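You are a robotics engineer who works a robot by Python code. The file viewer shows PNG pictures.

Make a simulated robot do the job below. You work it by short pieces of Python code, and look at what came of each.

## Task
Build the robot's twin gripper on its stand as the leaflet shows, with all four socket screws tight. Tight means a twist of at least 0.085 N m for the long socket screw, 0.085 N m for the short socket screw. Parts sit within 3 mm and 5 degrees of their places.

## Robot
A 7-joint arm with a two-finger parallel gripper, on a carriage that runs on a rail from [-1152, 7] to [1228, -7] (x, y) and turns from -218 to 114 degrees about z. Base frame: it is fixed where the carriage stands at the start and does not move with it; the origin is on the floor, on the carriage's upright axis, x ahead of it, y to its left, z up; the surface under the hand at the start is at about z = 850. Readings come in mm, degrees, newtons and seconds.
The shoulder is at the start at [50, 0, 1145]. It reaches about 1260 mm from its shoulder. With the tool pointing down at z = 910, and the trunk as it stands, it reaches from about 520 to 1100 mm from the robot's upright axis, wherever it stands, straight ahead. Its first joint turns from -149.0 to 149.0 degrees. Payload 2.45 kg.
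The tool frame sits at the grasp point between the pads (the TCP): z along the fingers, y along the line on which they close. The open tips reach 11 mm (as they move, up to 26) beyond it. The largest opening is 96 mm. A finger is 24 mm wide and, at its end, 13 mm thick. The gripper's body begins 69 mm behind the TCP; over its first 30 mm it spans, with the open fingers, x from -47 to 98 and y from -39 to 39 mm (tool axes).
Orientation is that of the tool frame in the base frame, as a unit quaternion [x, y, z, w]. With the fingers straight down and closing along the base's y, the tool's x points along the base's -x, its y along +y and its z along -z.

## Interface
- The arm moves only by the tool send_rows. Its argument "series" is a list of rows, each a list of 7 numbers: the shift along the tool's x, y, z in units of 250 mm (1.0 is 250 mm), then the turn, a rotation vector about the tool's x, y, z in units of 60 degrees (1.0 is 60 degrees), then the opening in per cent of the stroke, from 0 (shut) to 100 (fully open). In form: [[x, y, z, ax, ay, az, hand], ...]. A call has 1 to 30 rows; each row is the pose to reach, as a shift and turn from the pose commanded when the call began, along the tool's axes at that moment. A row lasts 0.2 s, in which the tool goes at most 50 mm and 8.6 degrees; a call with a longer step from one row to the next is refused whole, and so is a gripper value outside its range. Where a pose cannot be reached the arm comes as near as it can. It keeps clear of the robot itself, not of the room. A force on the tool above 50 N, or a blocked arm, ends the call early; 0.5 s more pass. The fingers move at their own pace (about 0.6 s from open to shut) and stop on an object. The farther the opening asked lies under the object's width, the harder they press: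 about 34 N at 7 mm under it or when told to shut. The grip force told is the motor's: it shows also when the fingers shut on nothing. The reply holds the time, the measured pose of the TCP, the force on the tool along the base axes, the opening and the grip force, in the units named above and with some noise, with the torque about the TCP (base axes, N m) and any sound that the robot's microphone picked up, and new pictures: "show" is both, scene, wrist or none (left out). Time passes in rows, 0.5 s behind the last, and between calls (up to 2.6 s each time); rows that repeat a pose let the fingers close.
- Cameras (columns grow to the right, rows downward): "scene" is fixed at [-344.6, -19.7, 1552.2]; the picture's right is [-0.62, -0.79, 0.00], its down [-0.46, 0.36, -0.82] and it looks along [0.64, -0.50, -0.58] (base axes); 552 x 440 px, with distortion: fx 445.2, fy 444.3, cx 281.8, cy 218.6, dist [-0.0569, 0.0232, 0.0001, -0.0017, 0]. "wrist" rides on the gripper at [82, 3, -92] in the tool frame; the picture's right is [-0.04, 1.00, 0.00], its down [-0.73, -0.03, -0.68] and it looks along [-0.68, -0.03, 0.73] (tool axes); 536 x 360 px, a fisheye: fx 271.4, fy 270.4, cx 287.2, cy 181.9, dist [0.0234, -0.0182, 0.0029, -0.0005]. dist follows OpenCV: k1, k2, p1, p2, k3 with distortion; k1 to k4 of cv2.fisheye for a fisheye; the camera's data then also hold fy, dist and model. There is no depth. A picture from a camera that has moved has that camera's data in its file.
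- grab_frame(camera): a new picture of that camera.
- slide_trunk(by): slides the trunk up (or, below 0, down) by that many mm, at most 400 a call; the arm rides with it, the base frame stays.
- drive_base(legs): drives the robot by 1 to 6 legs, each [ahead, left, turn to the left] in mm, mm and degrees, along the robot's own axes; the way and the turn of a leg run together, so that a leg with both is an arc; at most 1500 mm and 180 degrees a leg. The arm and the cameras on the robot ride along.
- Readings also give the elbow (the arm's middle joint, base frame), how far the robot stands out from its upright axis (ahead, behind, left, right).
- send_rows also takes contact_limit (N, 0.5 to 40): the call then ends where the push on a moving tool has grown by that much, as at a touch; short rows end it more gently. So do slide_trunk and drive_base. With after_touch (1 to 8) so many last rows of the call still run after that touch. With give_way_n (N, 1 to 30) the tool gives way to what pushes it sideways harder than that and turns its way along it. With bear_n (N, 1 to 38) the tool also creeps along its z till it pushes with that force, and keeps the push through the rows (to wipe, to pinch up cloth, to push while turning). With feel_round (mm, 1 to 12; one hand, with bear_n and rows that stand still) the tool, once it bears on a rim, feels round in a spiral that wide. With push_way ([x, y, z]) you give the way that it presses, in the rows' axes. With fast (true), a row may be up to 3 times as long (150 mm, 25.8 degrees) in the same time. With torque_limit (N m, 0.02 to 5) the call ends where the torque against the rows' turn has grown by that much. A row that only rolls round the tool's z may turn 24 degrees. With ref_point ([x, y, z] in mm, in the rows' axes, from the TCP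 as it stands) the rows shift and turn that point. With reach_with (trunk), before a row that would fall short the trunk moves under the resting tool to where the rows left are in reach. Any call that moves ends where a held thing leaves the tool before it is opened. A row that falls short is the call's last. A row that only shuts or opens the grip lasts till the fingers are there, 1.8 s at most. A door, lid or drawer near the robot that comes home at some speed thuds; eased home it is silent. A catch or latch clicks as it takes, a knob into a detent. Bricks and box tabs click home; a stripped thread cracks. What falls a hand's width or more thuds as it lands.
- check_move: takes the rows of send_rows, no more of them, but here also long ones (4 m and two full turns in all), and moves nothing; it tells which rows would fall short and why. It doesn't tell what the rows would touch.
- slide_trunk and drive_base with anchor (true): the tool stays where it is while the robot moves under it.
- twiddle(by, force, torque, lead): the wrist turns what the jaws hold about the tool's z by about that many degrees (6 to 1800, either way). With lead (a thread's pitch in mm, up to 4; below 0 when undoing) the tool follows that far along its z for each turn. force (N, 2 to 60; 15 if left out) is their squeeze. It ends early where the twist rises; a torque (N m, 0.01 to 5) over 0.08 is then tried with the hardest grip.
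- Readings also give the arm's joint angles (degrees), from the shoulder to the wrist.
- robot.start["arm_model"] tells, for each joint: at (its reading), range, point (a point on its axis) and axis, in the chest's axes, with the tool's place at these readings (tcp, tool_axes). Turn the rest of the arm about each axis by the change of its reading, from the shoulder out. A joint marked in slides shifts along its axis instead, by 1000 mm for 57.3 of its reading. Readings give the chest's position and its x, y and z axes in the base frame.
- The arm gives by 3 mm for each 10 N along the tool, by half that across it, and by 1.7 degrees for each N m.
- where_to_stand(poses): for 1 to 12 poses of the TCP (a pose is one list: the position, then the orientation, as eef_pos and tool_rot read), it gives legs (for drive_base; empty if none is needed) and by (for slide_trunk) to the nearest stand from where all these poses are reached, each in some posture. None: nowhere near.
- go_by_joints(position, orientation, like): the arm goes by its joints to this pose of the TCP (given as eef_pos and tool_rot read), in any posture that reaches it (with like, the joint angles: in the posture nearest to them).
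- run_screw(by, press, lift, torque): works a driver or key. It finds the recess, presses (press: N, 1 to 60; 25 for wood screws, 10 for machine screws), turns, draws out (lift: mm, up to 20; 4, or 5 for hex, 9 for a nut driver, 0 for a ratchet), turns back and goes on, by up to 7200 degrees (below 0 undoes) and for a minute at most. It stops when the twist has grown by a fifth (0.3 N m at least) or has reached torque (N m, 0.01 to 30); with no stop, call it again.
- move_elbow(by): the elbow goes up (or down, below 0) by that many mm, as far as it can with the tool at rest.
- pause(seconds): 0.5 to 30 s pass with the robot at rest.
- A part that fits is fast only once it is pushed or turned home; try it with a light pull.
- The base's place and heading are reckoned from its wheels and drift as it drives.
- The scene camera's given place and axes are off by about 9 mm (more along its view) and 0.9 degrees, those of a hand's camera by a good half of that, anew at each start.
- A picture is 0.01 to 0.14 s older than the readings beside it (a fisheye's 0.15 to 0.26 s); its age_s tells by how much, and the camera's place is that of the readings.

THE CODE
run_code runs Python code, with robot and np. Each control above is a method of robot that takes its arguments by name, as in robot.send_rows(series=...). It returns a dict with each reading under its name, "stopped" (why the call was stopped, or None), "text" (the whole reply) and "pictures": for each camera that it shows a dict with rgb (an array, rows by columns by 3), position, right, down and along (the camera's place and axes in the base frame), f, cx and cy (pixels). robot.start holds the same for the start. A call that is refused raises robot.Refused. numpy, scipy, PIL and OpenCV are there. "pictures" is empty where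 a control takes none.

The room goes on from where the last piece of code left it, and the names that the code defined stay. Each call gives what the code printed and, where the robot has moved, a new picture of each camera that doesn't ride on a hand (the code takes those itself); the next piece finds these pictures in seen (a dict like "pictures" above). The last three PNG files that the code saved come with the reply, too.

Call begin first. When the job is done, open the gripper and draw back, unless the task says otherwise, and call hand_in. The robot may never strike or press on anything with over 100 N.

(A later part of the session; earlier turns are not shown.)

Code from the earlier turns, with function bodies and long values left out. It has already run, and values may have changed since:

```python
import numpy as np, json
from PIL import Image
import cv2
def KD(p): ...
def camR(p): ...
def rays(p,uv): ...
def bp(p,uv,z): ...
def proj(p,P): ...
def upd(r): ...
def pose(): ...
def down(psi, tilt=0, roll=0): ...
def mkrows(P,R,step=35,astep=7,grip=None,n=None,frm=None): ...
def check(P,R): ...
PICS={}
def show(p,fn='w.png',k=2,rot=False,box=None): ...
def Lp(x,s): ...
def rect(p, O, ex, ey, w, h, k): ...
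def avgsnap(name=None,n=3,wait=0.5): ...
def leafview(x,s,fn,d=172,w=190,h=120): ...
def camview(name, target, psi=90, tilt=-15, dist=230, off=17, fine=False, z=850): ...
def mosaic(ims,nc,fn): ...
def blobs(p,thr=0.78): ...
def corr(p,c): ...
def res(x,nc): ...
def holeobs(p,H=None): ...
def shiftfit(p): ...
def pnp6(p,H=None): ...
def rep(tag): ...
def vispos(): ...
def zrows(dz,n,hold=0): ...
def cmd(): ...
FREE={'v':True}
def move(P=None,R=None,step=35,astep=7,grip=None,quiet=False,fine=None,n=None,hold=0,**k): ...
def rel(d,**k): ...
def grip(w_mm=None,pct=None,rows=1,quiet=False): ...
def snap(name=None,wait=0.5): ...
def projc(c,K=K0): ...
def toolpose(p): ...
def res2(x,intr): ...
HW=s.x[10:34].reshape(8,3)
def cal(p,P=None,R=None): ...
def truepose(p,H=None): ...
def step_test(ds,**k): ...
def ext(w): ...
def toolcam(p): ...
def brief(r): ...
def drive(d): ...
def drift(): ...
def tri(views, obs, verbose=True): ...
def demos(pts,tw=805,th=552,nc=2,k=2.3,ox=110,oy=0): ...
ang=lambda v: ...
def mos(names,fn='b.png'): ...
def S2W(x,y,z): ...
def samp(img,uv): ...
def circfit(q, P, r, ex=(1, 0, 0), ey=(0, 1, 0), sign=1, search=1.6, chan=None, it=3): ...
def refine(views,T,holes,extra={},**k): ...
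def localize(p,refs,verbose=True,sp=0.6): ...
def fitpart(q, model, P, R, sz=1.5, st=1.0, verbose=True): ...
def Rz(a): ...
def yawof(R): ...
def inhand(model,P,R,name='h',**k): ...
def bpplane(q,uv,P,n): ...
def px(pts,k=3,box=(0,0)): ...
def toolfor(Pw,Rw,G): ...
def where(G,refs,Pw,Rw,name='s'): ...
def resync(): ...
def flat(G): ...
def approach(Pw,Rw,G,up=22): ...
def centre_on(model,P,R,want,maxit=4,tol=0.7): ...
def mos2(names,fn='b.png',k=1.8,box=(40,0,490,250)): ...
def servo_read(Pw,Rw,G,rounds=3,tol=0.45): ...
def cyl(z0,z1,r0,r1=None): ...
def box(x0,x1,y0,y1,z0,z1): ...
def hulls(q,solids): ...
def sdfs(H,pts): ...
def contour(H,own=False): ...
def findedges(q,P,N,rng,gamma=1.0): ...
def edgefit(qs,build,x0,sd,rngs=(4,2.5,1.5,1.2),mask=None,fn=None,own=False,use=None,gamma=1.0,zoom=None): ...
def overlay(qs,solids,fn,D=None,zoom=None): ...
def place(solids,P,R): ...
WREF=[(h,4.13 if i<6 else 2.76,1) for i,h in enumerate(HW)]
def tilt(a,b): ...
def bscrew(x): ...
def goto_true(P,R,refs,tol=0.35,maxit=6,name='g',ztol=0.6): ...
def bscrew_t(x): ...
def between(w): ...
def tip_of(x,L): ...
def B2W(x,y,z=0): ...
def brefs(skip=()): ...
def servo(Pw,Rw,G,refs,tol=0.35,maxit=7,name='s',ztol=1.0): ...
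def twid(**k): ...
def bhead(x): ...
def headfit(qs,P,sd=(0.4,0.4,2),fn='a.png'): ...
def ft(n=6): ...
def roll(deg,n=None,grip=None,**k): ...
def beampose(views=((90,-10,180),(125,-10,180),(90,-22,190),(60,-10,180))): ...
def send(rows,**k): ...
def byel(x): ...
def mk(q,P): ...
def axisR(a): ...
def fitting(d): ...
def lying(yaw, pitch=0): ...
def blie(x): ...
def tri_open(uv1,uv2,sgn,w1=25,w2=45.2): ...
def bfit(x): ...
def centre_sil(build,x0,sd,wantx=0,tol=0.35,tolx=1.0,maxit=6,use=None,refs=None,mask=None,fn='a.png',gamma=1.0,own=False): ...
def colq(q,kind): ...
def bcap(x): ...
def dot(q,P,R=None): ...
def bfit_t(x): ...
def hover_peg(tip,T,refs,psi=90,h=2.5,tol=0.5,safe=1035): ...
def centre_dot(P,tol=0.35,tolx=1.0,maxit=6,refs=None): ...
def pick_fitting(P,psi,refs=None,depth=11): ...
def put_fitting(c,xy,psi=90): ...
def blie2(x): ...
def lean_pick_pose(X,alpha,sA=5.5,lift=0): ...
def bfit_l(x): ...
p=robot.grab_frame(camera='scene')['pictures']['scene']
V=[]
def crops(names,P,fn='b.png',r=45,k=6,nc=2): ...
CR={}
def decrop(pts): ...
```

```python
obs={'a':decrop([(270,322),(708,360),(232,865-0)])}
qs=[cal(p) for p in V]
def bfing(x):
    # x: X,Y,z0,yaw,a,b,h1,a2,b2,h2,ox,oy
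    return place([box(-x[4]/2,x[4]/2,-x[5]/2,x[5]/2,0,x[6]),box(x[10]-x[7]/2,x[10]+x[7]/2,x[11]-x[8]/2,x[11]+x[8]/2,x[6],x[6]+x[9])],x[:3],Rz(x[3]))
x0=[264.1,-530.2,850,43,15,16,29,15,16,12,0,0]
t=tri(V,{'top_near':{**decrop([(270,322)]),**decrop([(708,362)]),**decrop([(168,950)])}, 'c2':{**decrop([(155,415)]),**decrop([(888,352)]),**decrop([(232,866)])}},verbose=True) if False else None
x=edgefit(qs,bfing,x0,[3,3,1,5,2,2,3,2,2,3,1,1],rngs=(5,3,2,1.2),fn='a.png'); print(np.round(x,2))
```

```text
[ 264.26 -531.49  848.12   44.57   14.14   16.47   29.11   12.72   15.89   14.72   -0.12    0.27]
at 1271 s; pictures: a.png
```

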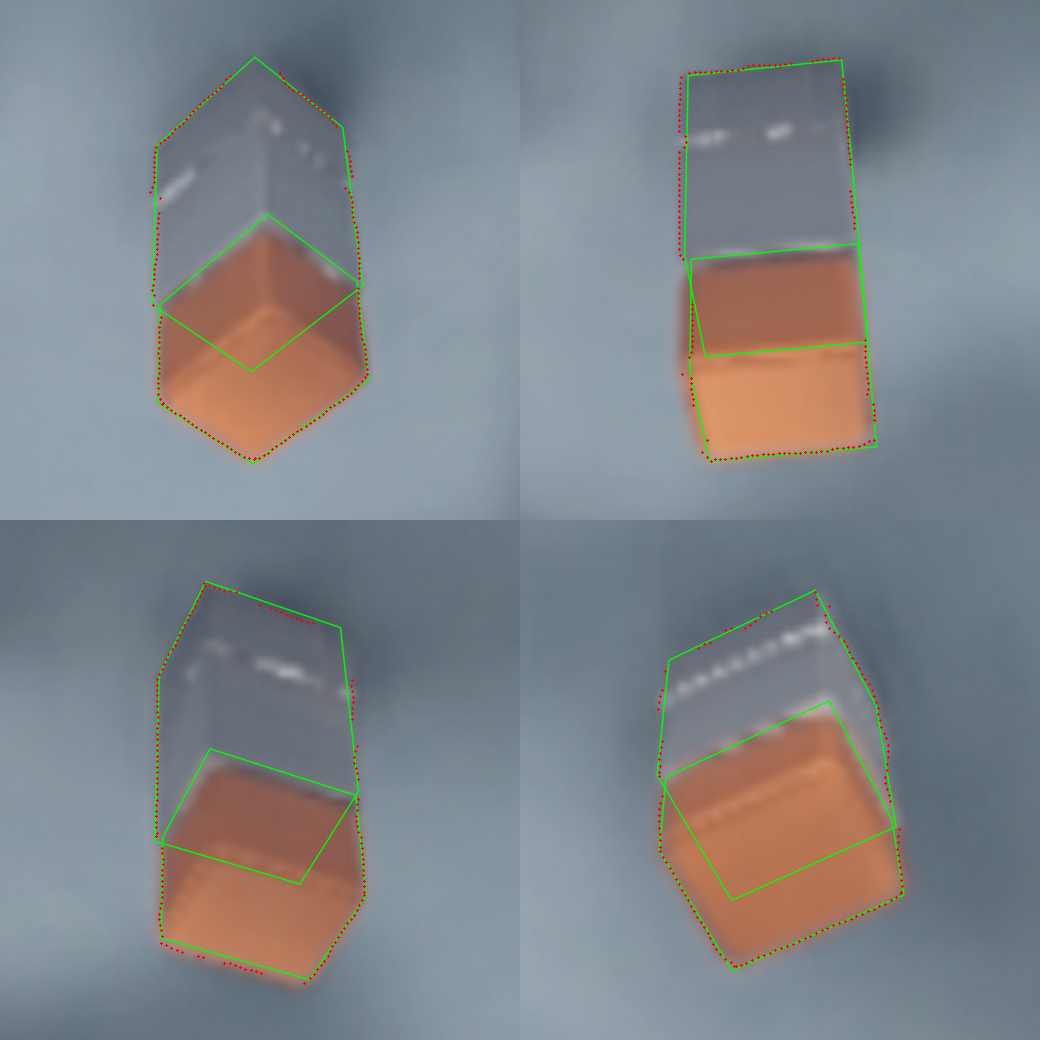

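```python
x=edgefit(qs,bfing,[264.3,-531.5,850,44.6,14,16.5,30,13,16,12,0,0],[3,3,0,5,2,2,3,2,2,3,0,0],rngs=(2,1.5,1.2)); print(np.round(x,2))
FD=dict(a=x[4],b=x[5],h1=x[6],a2=x[7],b2=x[8],h2=x[9]); 
def bfin(x):
    d=FD; return place([box(-d['a']/2,d['a']/2,-d['b']/2,d['b']/2,-d['h1']-d['h2'],-d['h2']),box(-d['a2']/2,d['a2']/2,-d['b2']/2,d['b2']/2,-d['h2'],0)],x[:3],Rz(x[3]))
O2=np.array([x[0],x[1],850+x[6]+x[9],x[3]]); print(O2)
psi=O2[3]+180
move([O2[0],O2[1],940],down(psi),grip=100*34/96,step=10,quiet=True)
move([O2[0],O2[1],925],step=3,contact_limit=4)
xo,o,q=centre_sil(bfin,O2,[3,3,0,3],tol=0.7)
show(PICS['g'],'b.png',3)
```

```text
[ 264.05 -531.42  850.     44.31   14.83   16.34   29.7    12.77   15.87   12.18    0.      0.  ]
[ 264.05 -531.42  891.88   44.31]
t=1273.8 pos [264.1, -532.0, 924.0] yaw -135.7 z [0.003, -0.001, -1.0] F [-0.6, -0.3, 0.0] T [-0.03, 0.0, -0.01] w 34.1 g 0.0  
 part [ 264.32 -531.08  891.88   44.63] in tool [-0.27  0.88 32.54]
 part [ 265.02 -531.1   891.88   44.5 ] in tool [-0.89  0.32 33.17]
at 1275 s; pictures: scene, a.png, b.png
```

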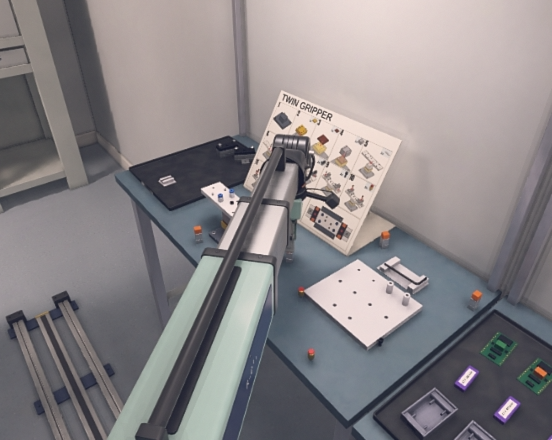

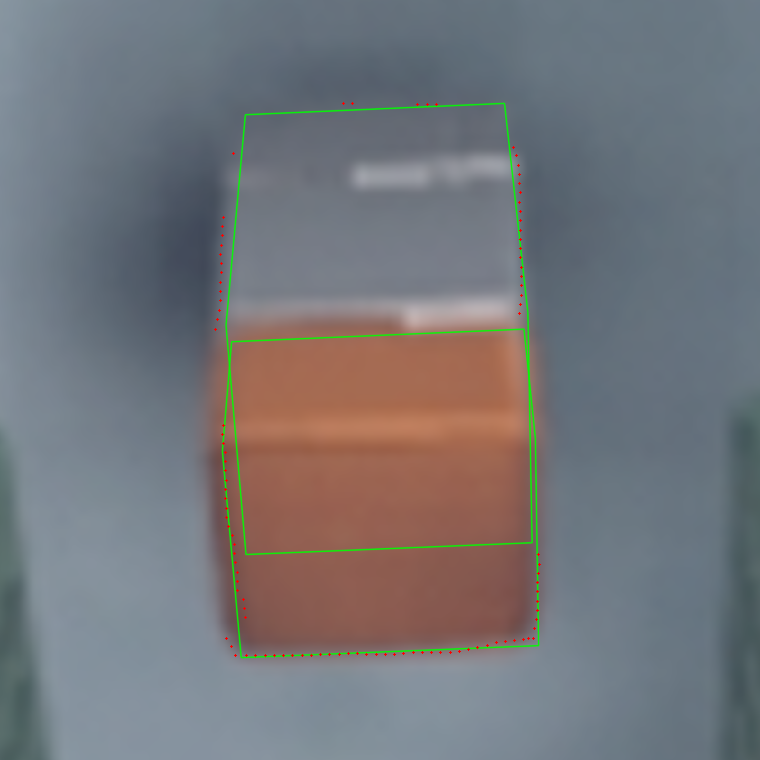

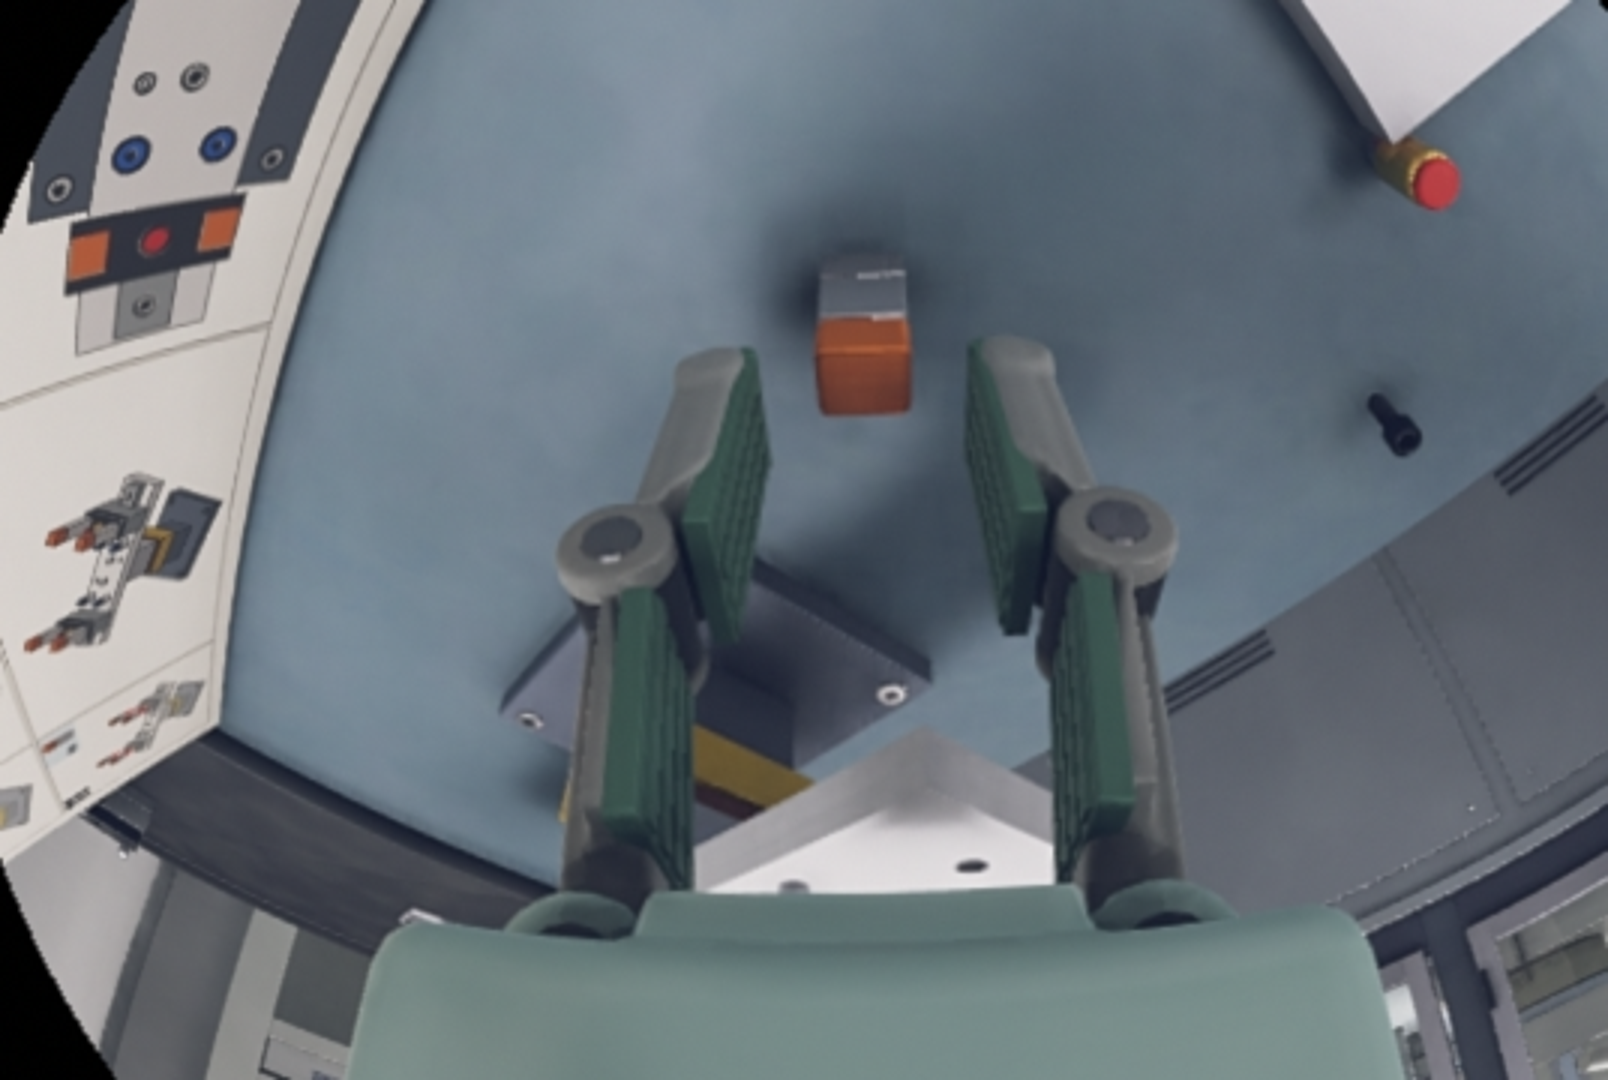

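```python
FREE['v']=False
r=rel([0,0,-(o[2]-(26.5-18))],step=2,contact_limit=3); assert not r['stopped']
xo,o,q=centre_sil(bfin,xo,[3,3,0,3],tol=0.4,mask=None)
grip(24,quiet=True); grip(pct=0,rows=2)
FREE['v']=False; rel([0,0,12],step=2,contact_limit=5)
p=avgsnap('h'); show(p,'b.png',3)
```

```text
t=1278.4 pos [262.8, -530.5, 899.3] yaw -135.7 z [0.003, -0.001, -1.0] F [-0.4, -0.9, 0.1] T [-0.01, 0.0, 0.04] w 34.1 g 0.0  
 part [ 264.36 -531.81  891.88   45.46] in tool [-0.17 -0.88  7.52]
 part [ 265.3  -531.23  891.88   46.  ] in tool [ 0.17 -0.05  7.22]
t=1281.2 pos [264.7, -530.7, 899.5] yaw -135.7 z [0.003, -0.001, -1.0] F [0.0, 0.14, 0.03] T [0.02, -0.03, -0.02] w 17.4 g 34.2  
t=1283.2 pos [264.2, -531.1, 911.4] yaw -135.7 z [0.003, -0.001, -1.0] F [-0.4, -0.1, -0.2] T [0.01, 0.0, 0.0] w 17.4 g 33.7
at 1284 s; pictures: scene, a.png, b.png
```

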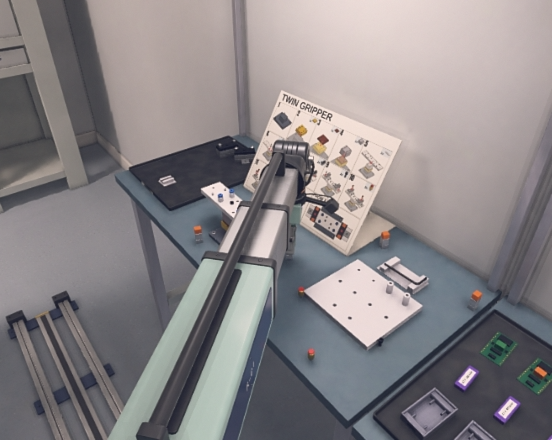

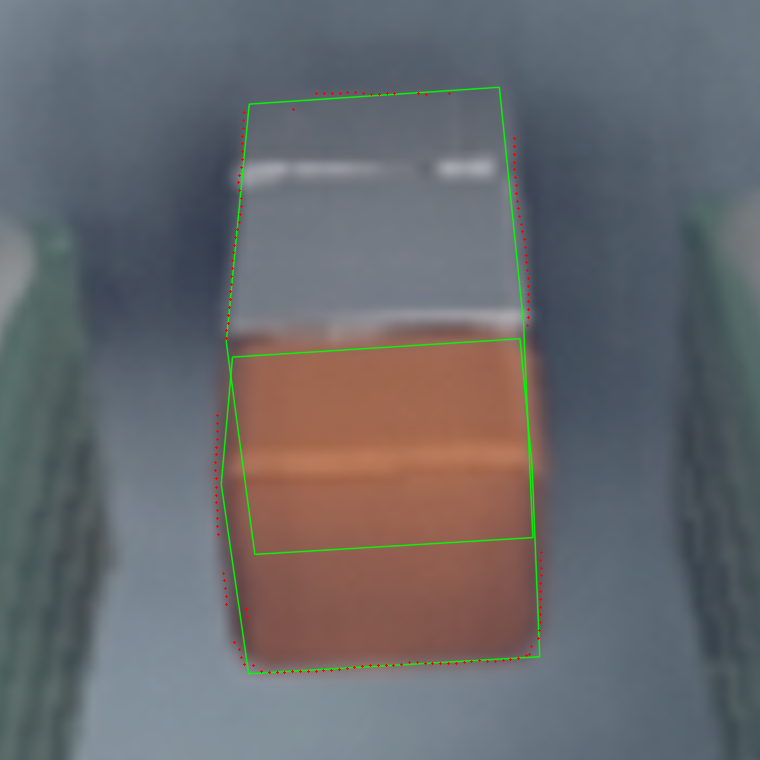

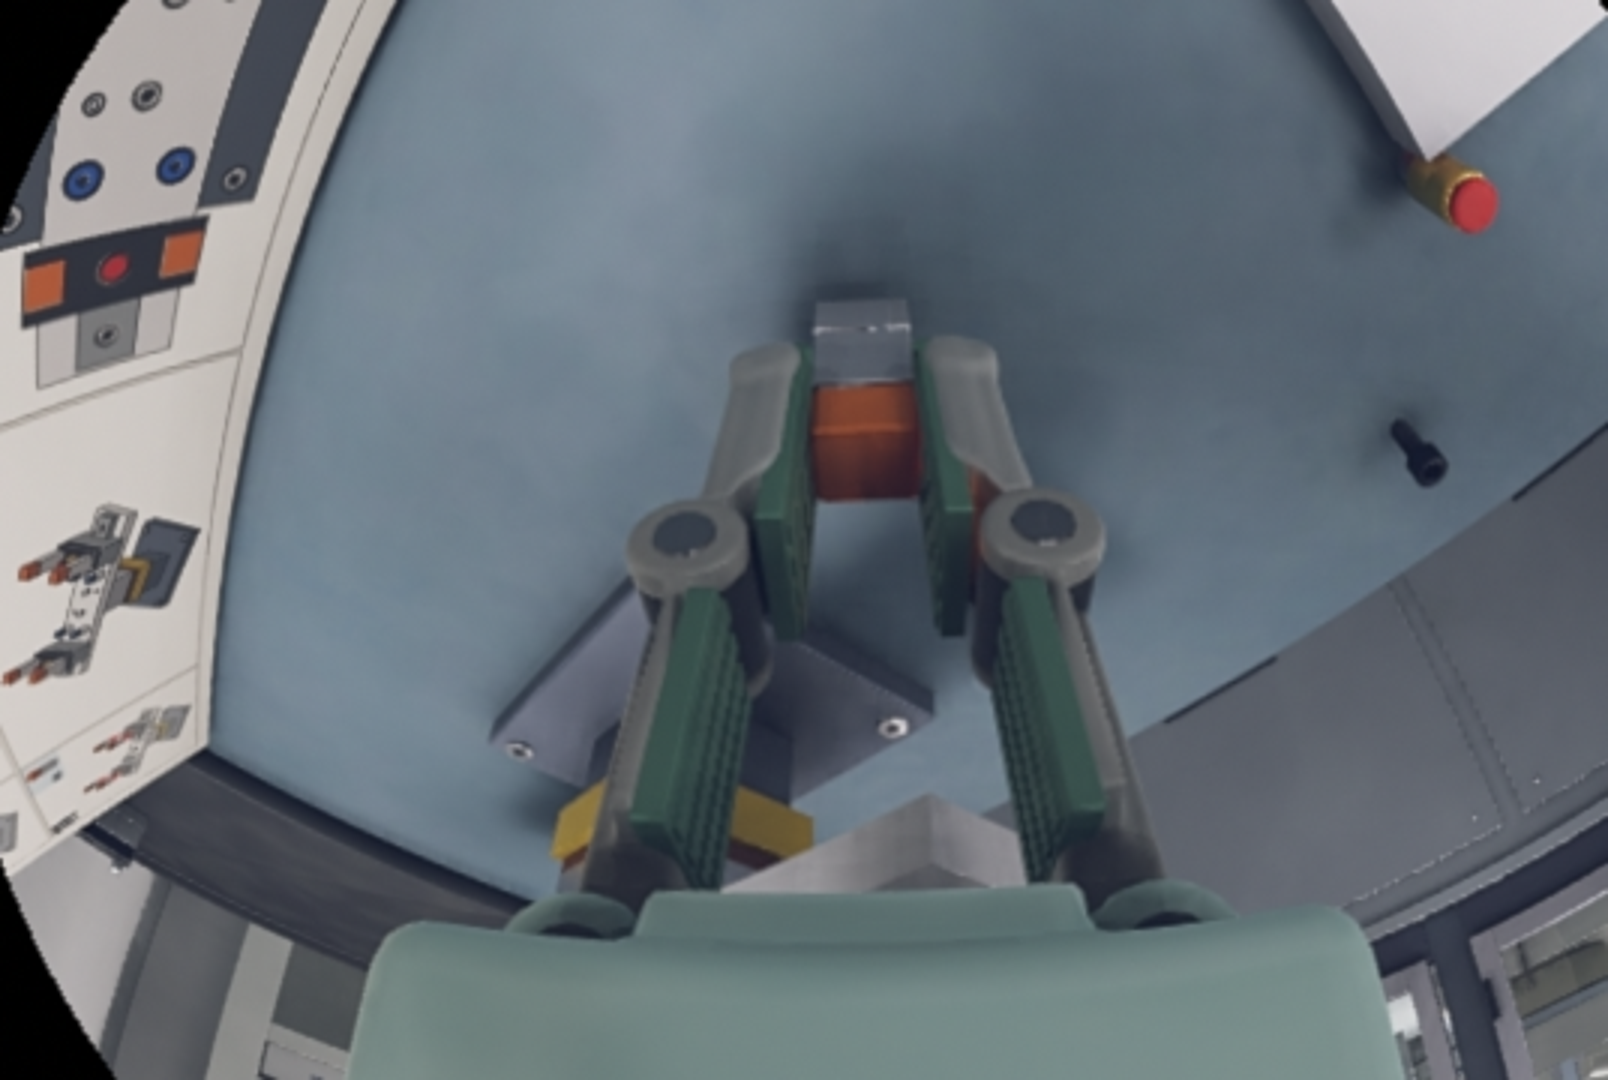

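```python
print(np.round(HW,1))
FREE['v']=True
move([250,-545,920],step=4,contact_limit=5,quiet=True)
move([225,-555,960],step=15,quiet=True)
cands=[(x,y) for x in range(0,141,5) for y in range(-600,-490,5)]
HWa=np.array(HW)[:,:2]
print([(c,round(np.linalg.norm(HWa-c,axis=1).min())) for c in [(110,-530),(105,-560),(110,-580),(40,-545),(10,-535),(60,-545),(50,-560),(120,-600),(90,-590),(30,-560)]])
```

```text
[[  38.  -505.6  863.2]
 [  82.9 -505.9  863.2]
 [  -7.3 -565.   863.3]
 [  37.6 -565.4  863.2]
 [  82.4 -565.7  863.2]
 [ 127.4 -566.   863.2]
 [  82.  -625.5  863.3]
 [ 126.9 -625.9  863.3]]
[((110, -530), 36), ((105, -560), 23), ((110, -580), 22), ((40, -545), 21), ((10, -535), 35), ((60, -545), 30), ((50, -560), 14), ((120, -600), 27), ((90, -590), 25), ((30, -560), 9)]
at 1287 s; pictures: scene
```

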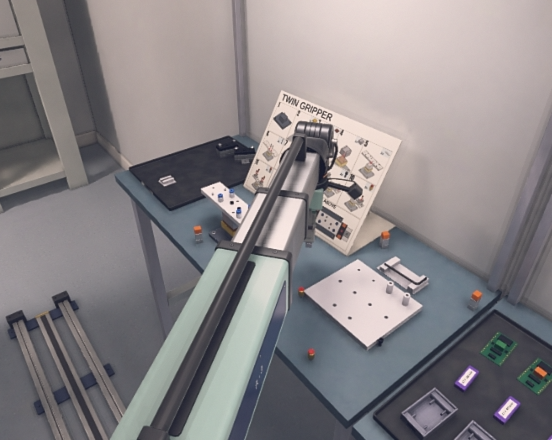

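```python
def setdown(xy,zt,psi,w=34,up=45):
    FREE['v']=True
    move([*xy,zt+40],down(psi),quiet=True); move([*xy,zt+8],step=6,quiet=True); FREE['v']=False
    r=move([*xy,zt-3],step=0.7,contact_limit=2)
    print(r['stopped']); r=upd(robot.pause(seconds=0.5)); print(r['mean force'],r['eef_pos'])
    return r
r=setdown((105,-596),912.5,90)
p=avgsnap('h'); show(p,'b.png',3)
```

```text
t=1296.3 pos [104.8, -596.2, 913.2] yaw 89.8 z [0.001, 0.004, -1.0] F [-0.1, 0.1, 0.4] T [-0.03, 0.0, 0.01] w 17.4 g 33.7 STOP:stopped in row 15: touch 
stopped in row 15: the force on the tool changed by as much as was asked; the commanded pose now lies on the row's line, as far along as the tool got
[-0.23, -0.32, 0.04] [104.8, -596.2, 913.2]
at 1297 s; pictures: scene, b.png
```

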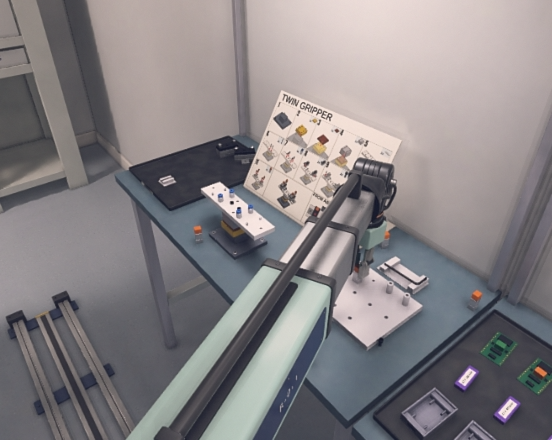

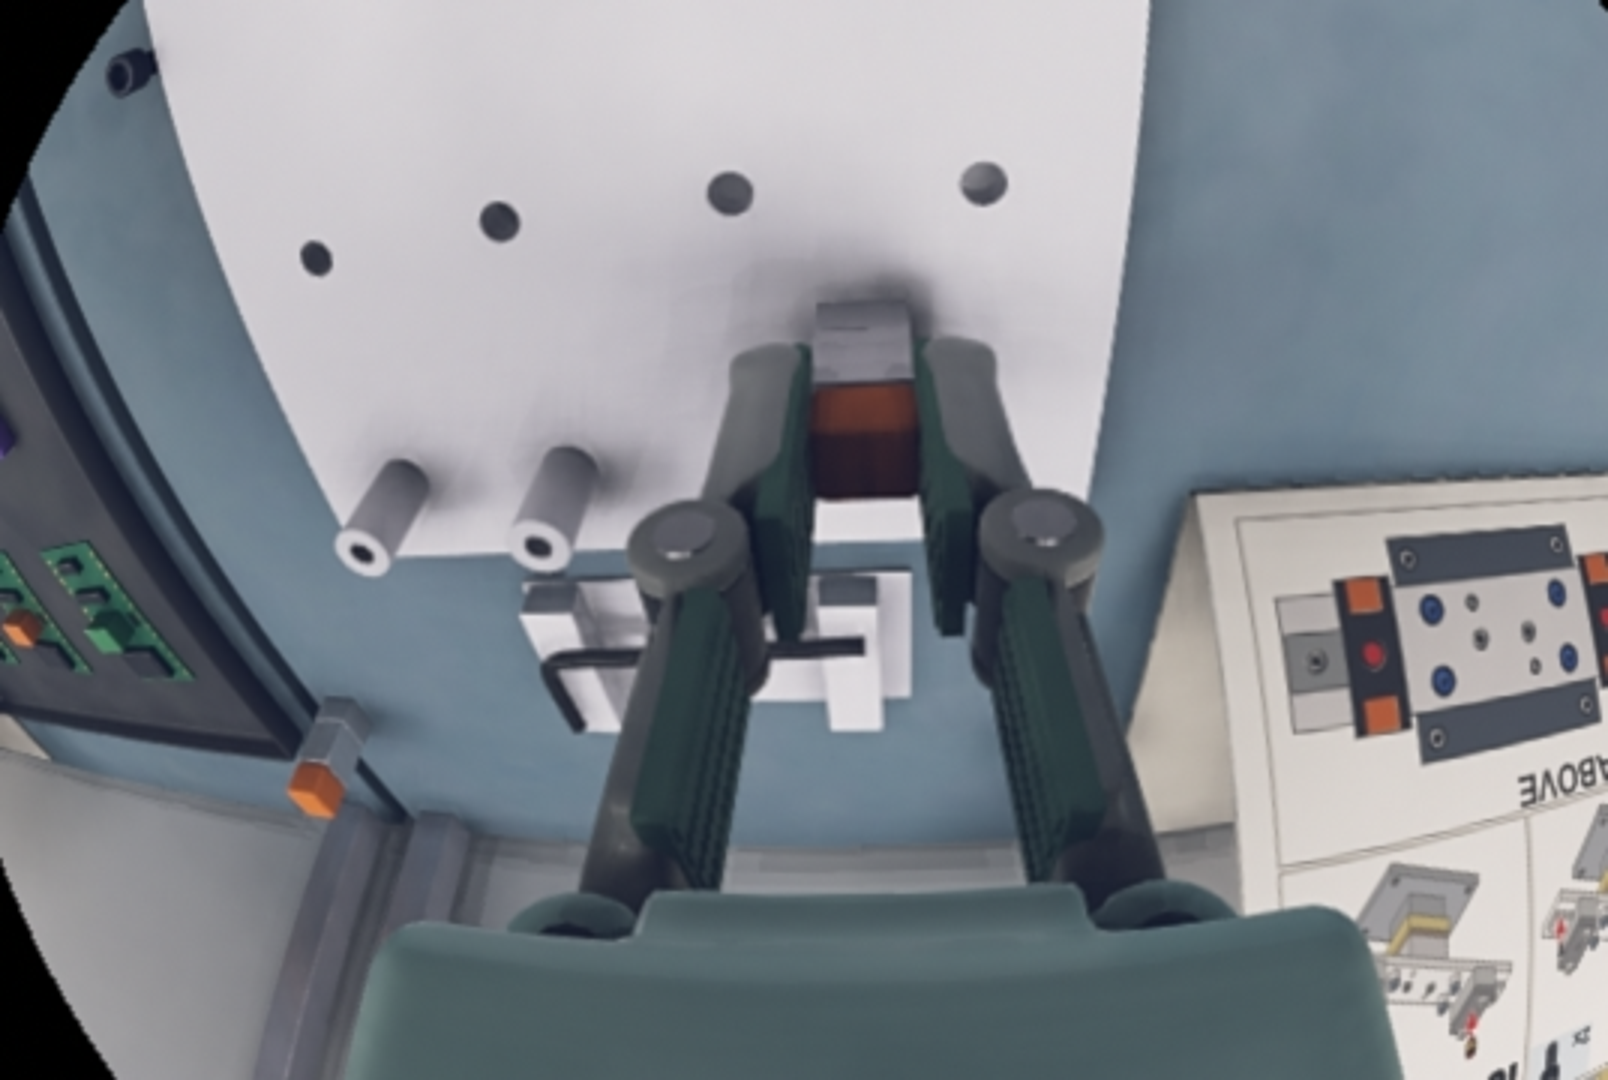

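```python
grip(22,quiet=True); grip(40,quiet=True)
rel([0,0,35],step=4,quiet=True); FREE['v']=True
V=[]
for i,(ps,ti,di) in enumerate([(90,10,170),(135,12,170),(180,10,170),(50,0,175)]):
    V.append(camview('or%d'%i,(105,-596,888),psi=ps,tilt=ti,dist=di,off=12))
qs=[localize(p,WREF) for p in V]
x=edgefit(qs,bfing,[105,-596,863.25,90,14.8,17.4,30,13,16.5,12,0,0],[3,3,0,5,2,2,3,2,2,3,1,1],rngs=(3,2,1.2),fn='a.png'); print(np.round(x,2))
crops(['or0','or1','or2','or3'],(105,-596,885))
```

```text
or0 [ 101.  -582.1  940.3]
or1 [  91.  -585.8  940.1]
or2 [  90.2 -600.   940.2]
or3 [ 108.7 -586.2  945.9]
 loc n=6 corr [ 0.32 -0.12  0.19] px 0.10
 loc n=3 corr [-0.43  0.05 -0.56] px 0.07
 loc n=5 corr [0.61 0.99 0.2 ] px 0.07
 loc n=7 corr [0.32 0.31 0.18] px 0.11
[ 104.52 -595.75  863.25   89.83   14.08   16.96   27.35   13.13   15.52   15.98    0.08   -0.17]
at 1312 s; pictures: scene, a.png, b.png
```

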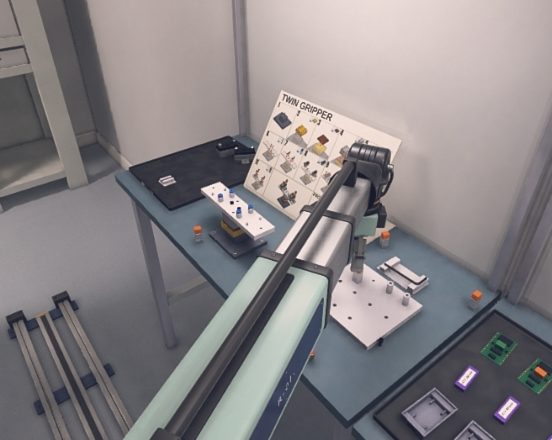

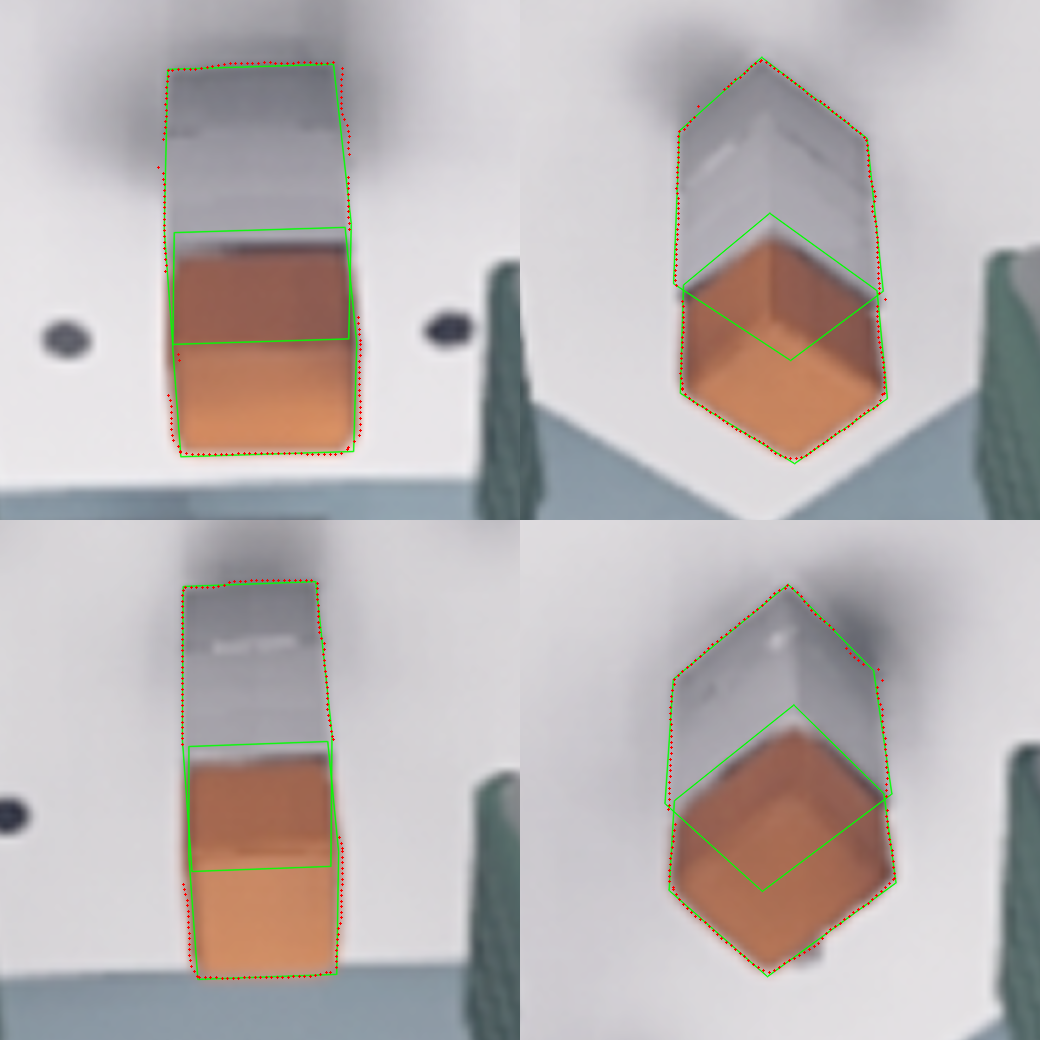

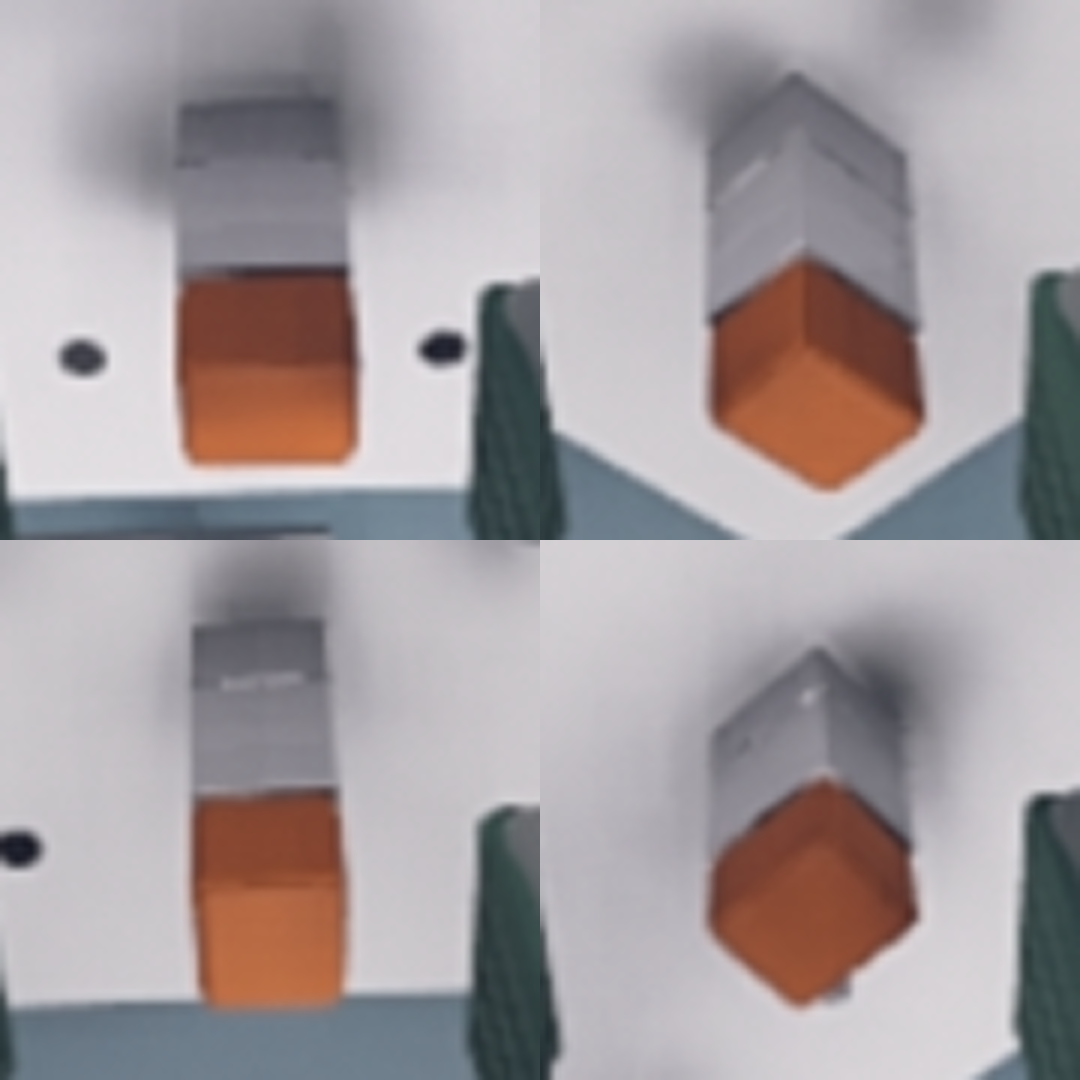

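```python
FD=dict(a=14.1,b=17.2,h1=30,a2=13.3,b2=16.2,h2=13.2); FH=43.2
O2=np.array([104.52,-595.75,863.25+FH,89.83])
move([110,-560,1030],down(90),quiet=True)
move([463,-370,1030],down(90),quiet=True)
V=[]
for i,(ps,ti,di) in enumerate([(90,10,185),(120,10,190),(60,10,190)]):
    V.append(camview('or%d'%i,(463,-392,875),psi=ps,tilt=ti,dist=di,off=12))
crops(['or0','or1','or2'],(463,-392,872))
```

```text
or0 [ 459.5 -366.4  939.5]
or1 [ 446.  -368.4  941.5]
or2 [ 476.4 -364.5  942.3]
at 1323 s; pictures: scene, b.png
```

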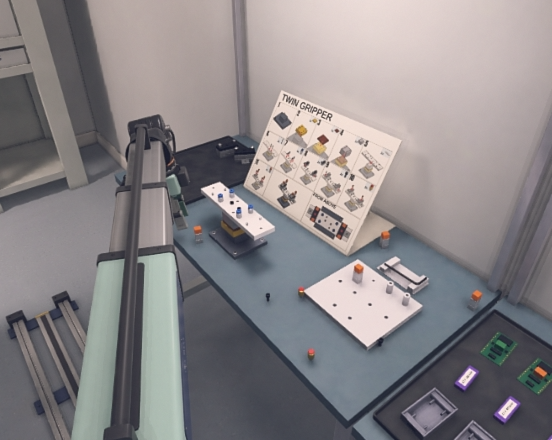

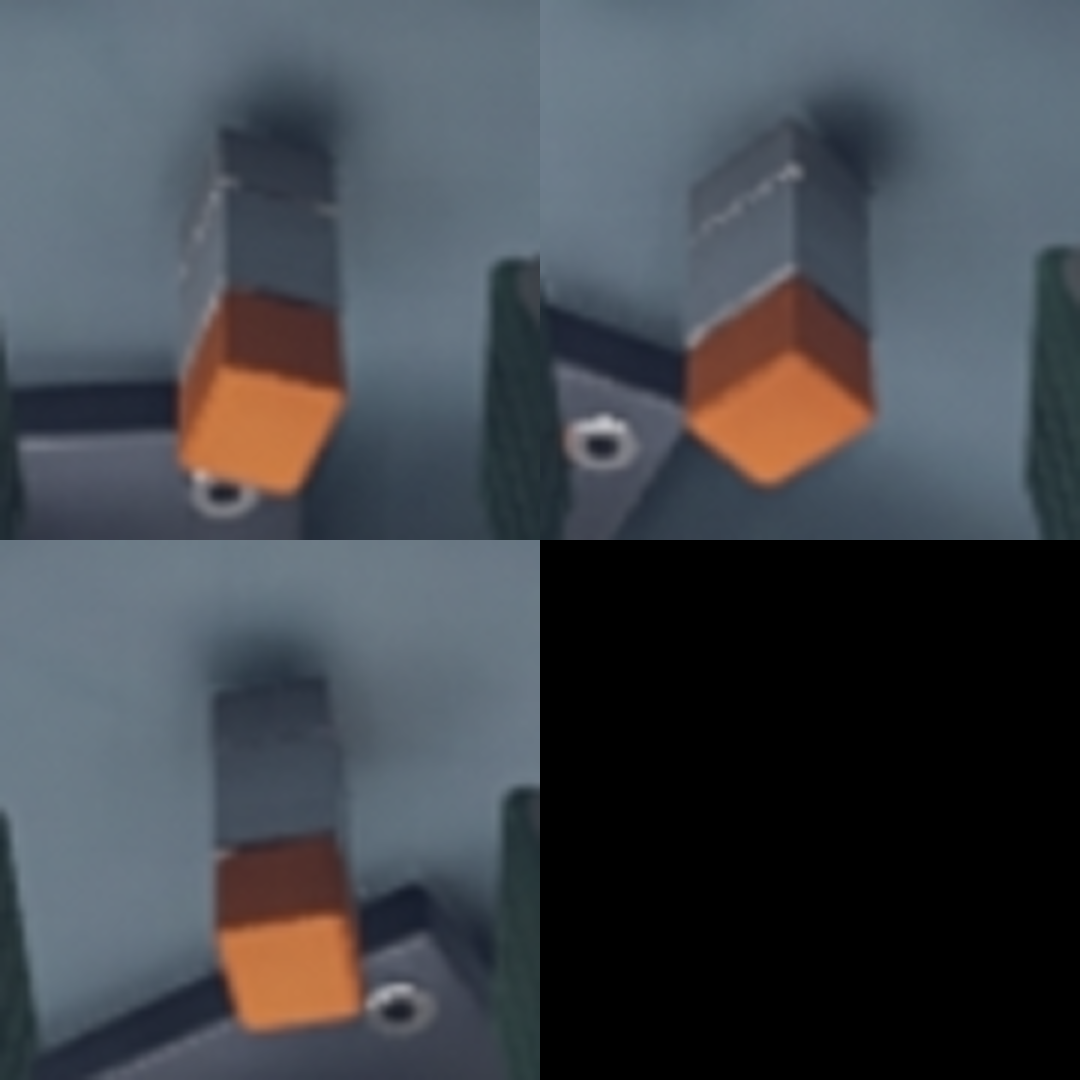

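```python
qs=[cal(p) for p in V]
x=edgefit(qs,bfin,[463,-392,850+FH,158],[3,3,1,8],rngs=(6,3,2,1.2),fn='a.png'); print(np.round(x,2)); O1=x.copy()
```

```text
[ 461.16 -397.71  892.29  158.69]
at 1323 s; pictures: a.png
```

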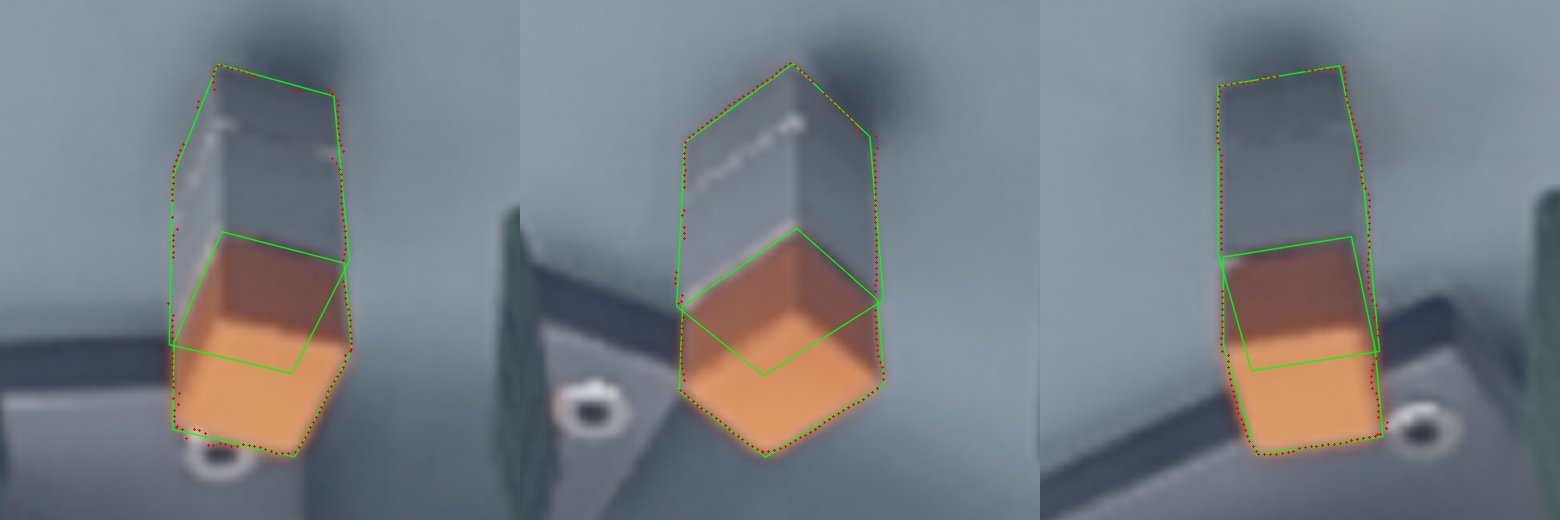

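```python
def pick_finger(O,psi,depth=18,refs=None,w=32,hi=48):
    FREE['v']=True
    move([O[0],O[1],O[2]+hi],down(psi),grip=100*w/96,step=10,quiet=True)
    r=move([O[0],O[1],O[2]+33],step=3,contact_limit=4,quiet=True); assert not r['stopped']
    xo,o,q=centre_sil(bfin,O,[3,3,0,3],tol=0.8,refs=refs)
    FREE['v']=False
    r=rel([0,0,-(o[2]-(26.5-depth))],step=2,contact_limit=3,quiet=True); assert not r['stopped']
    xo,o,q=centre_sil(bfin,xo,[3,3,0,3],tol=0.4,refs=refs)
    grip(24,quiet=True); grip(pct=0,rows=2)
    FREE['v']=False; r=rel([0,0,12],step=2,contact_limit=5); FREE['v']=True
    return o
O1[2]=850+FH
move([470,-365,960],down(110),quiet=True,grip=100*32/96); move([465,-380,955],down(158.7),quiet=True)
o=pick_finger(O1,158.7,depth=16)
p=avgsnap('h'); show(p,'b.png',3)
```

```text
part [ 460.73 -397.71  893.2   159.11] in tool [ 1.39  0.39 31.85]
 part [ 461.36 -397.89  893.2   158.81] in tool [ 0.12  0.07 32.44]
 part [ 460.89 -397.74  893.2   159.46] in tool [ 0.21  0.05 10.08]
t=1336.0 pos [460.8, -397.4, 903.4] yaw 158.7 z [-0.006, 0.003, -1.0] F [0.09, 0.27, 0.19] T [0.0, 0.04, 0.0] w 17.2 g 33.6  
t=1337.8 pos [460.4, -397.5, 914.0] yaw 158.7 z [-0.006, 0.001, -1.0] F [0.2, 0.3, 0.1] T [0.01, 0.03, -0.03] w 17.2 g 33.9
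at 1338 s; pictures: scene, a.png, b.png
```

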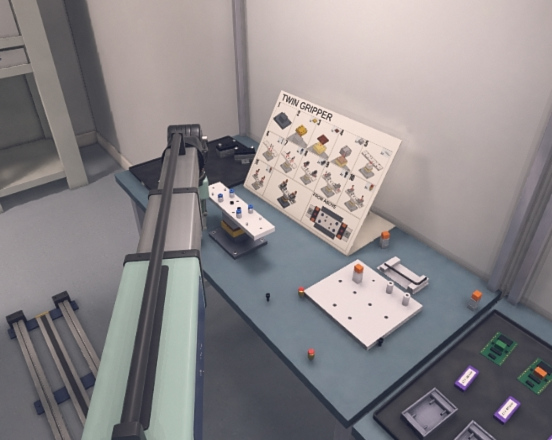

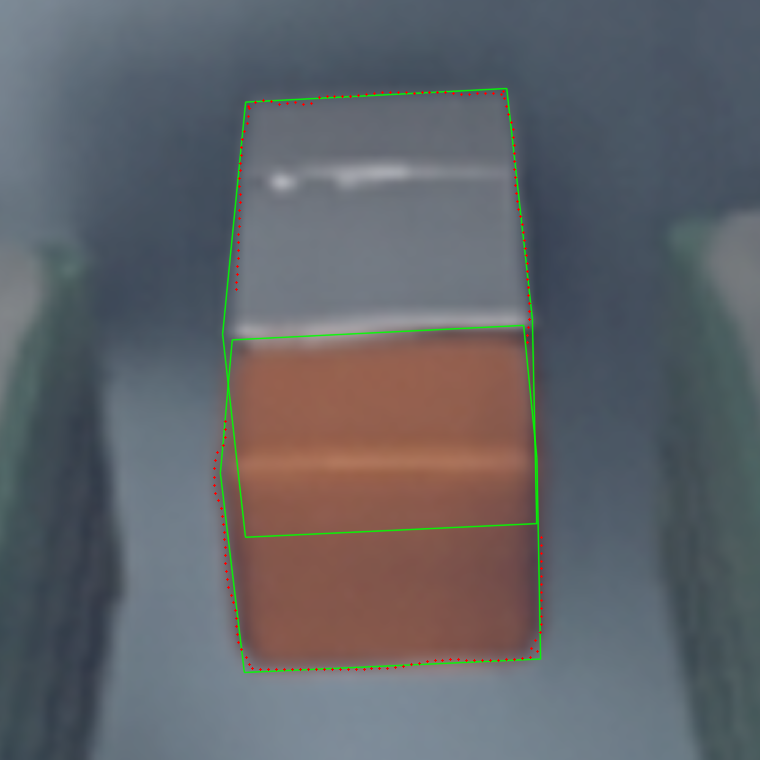

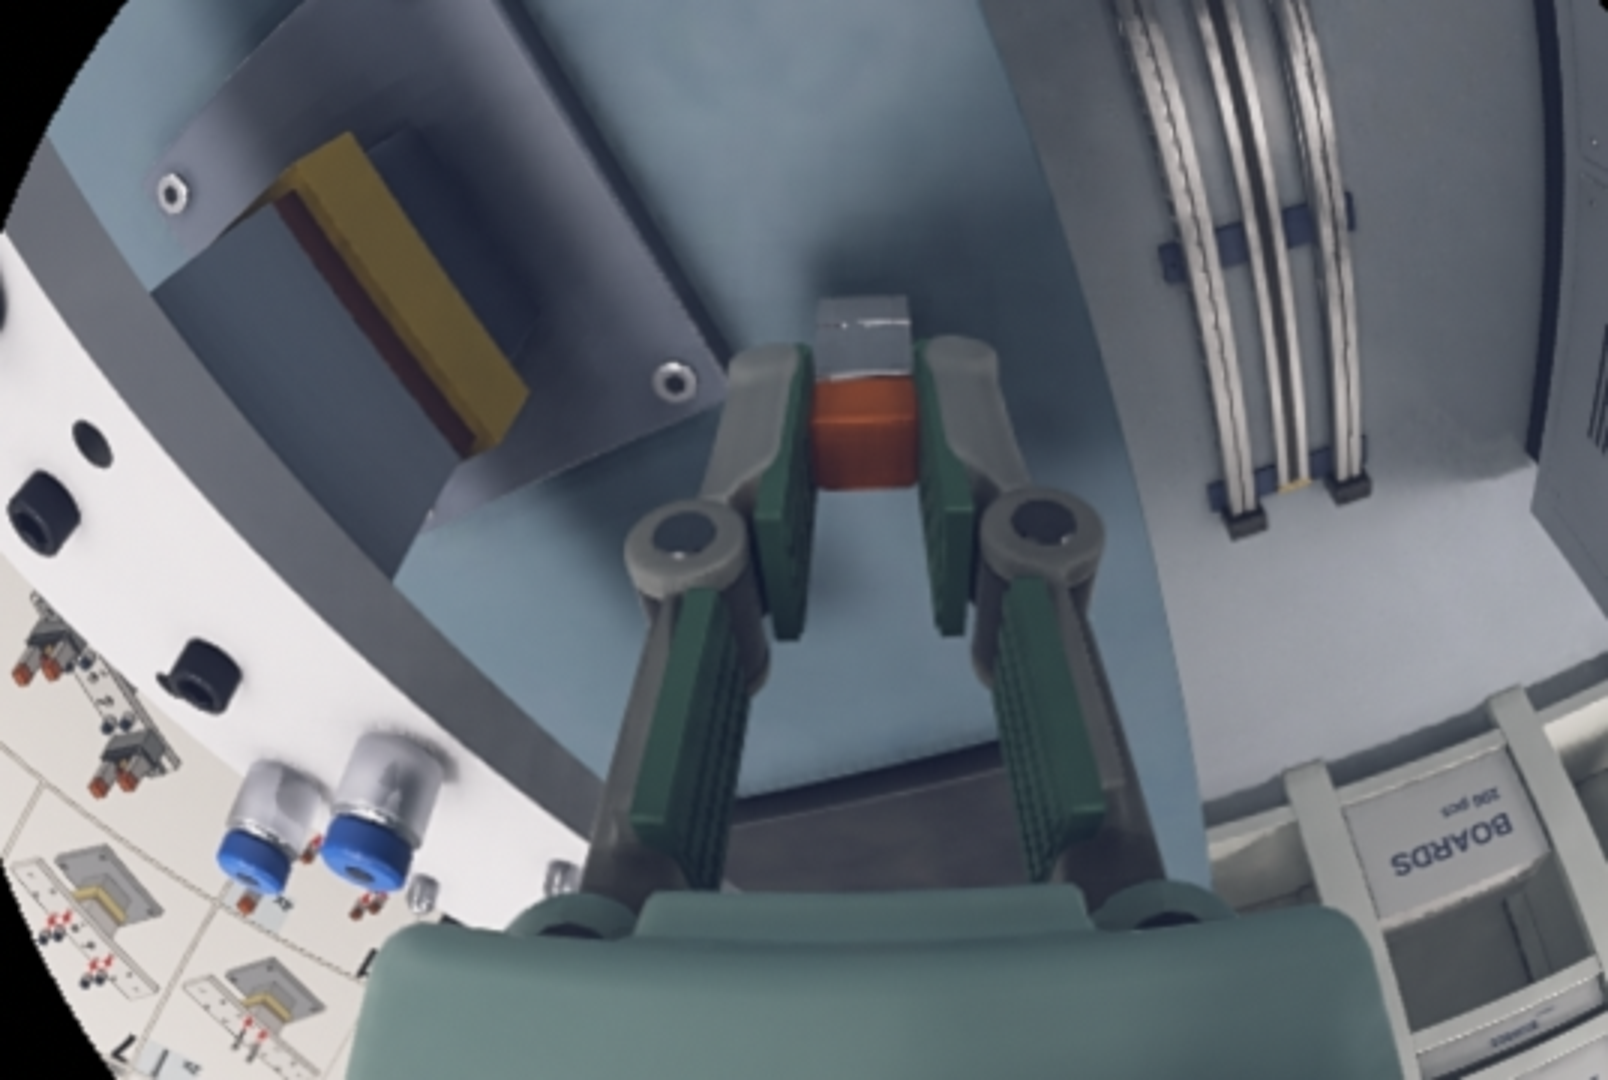

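```python
move([462,-380,930],step=6,quiet=True); move([462,-370,1040],step=25,quiet=True)
move([150,-450,1040],down(90),quiet=True)
r=setdown((60,-535),916.5,90)
assert r['eef_pos'][2]<918.5
grip(22,quiet=True); grip(40,quiet=True)
rel([0,0,35],step=4,quiet=True); FREE['v']=True
p=avgsnap('h'); show(p,'b.png',3)
q=localize(p,WREF); O1=edgefit([q],bfin,[60,-535,863.25+FH,90],[2,2,0,3]); print(O1)
```

```text
t=1350.0 pos [60.2, -534.2, 917.3] yaw 90.0 z [-0.001, 0.007, -1.0] F [0.5, 0.3, 0.0] T [0.02, 0.0, -0.01] w 17.2 g 33.1 STOP:stopped in row 15: touch 
stopped in row 15: the force on the tool changed by as much as was asked; the commanded pose now lies on the row's line, as far along as the tool got
[0.18, 0.04, -0.13] [60.2, -534.2, 917.3]
 loc n=7 corr [ 0.44 -0.27  0.21] px 0.10
[  60.99 -533.52  906.45   89.86]
at 1354 s; pictures: scene, b.png
```

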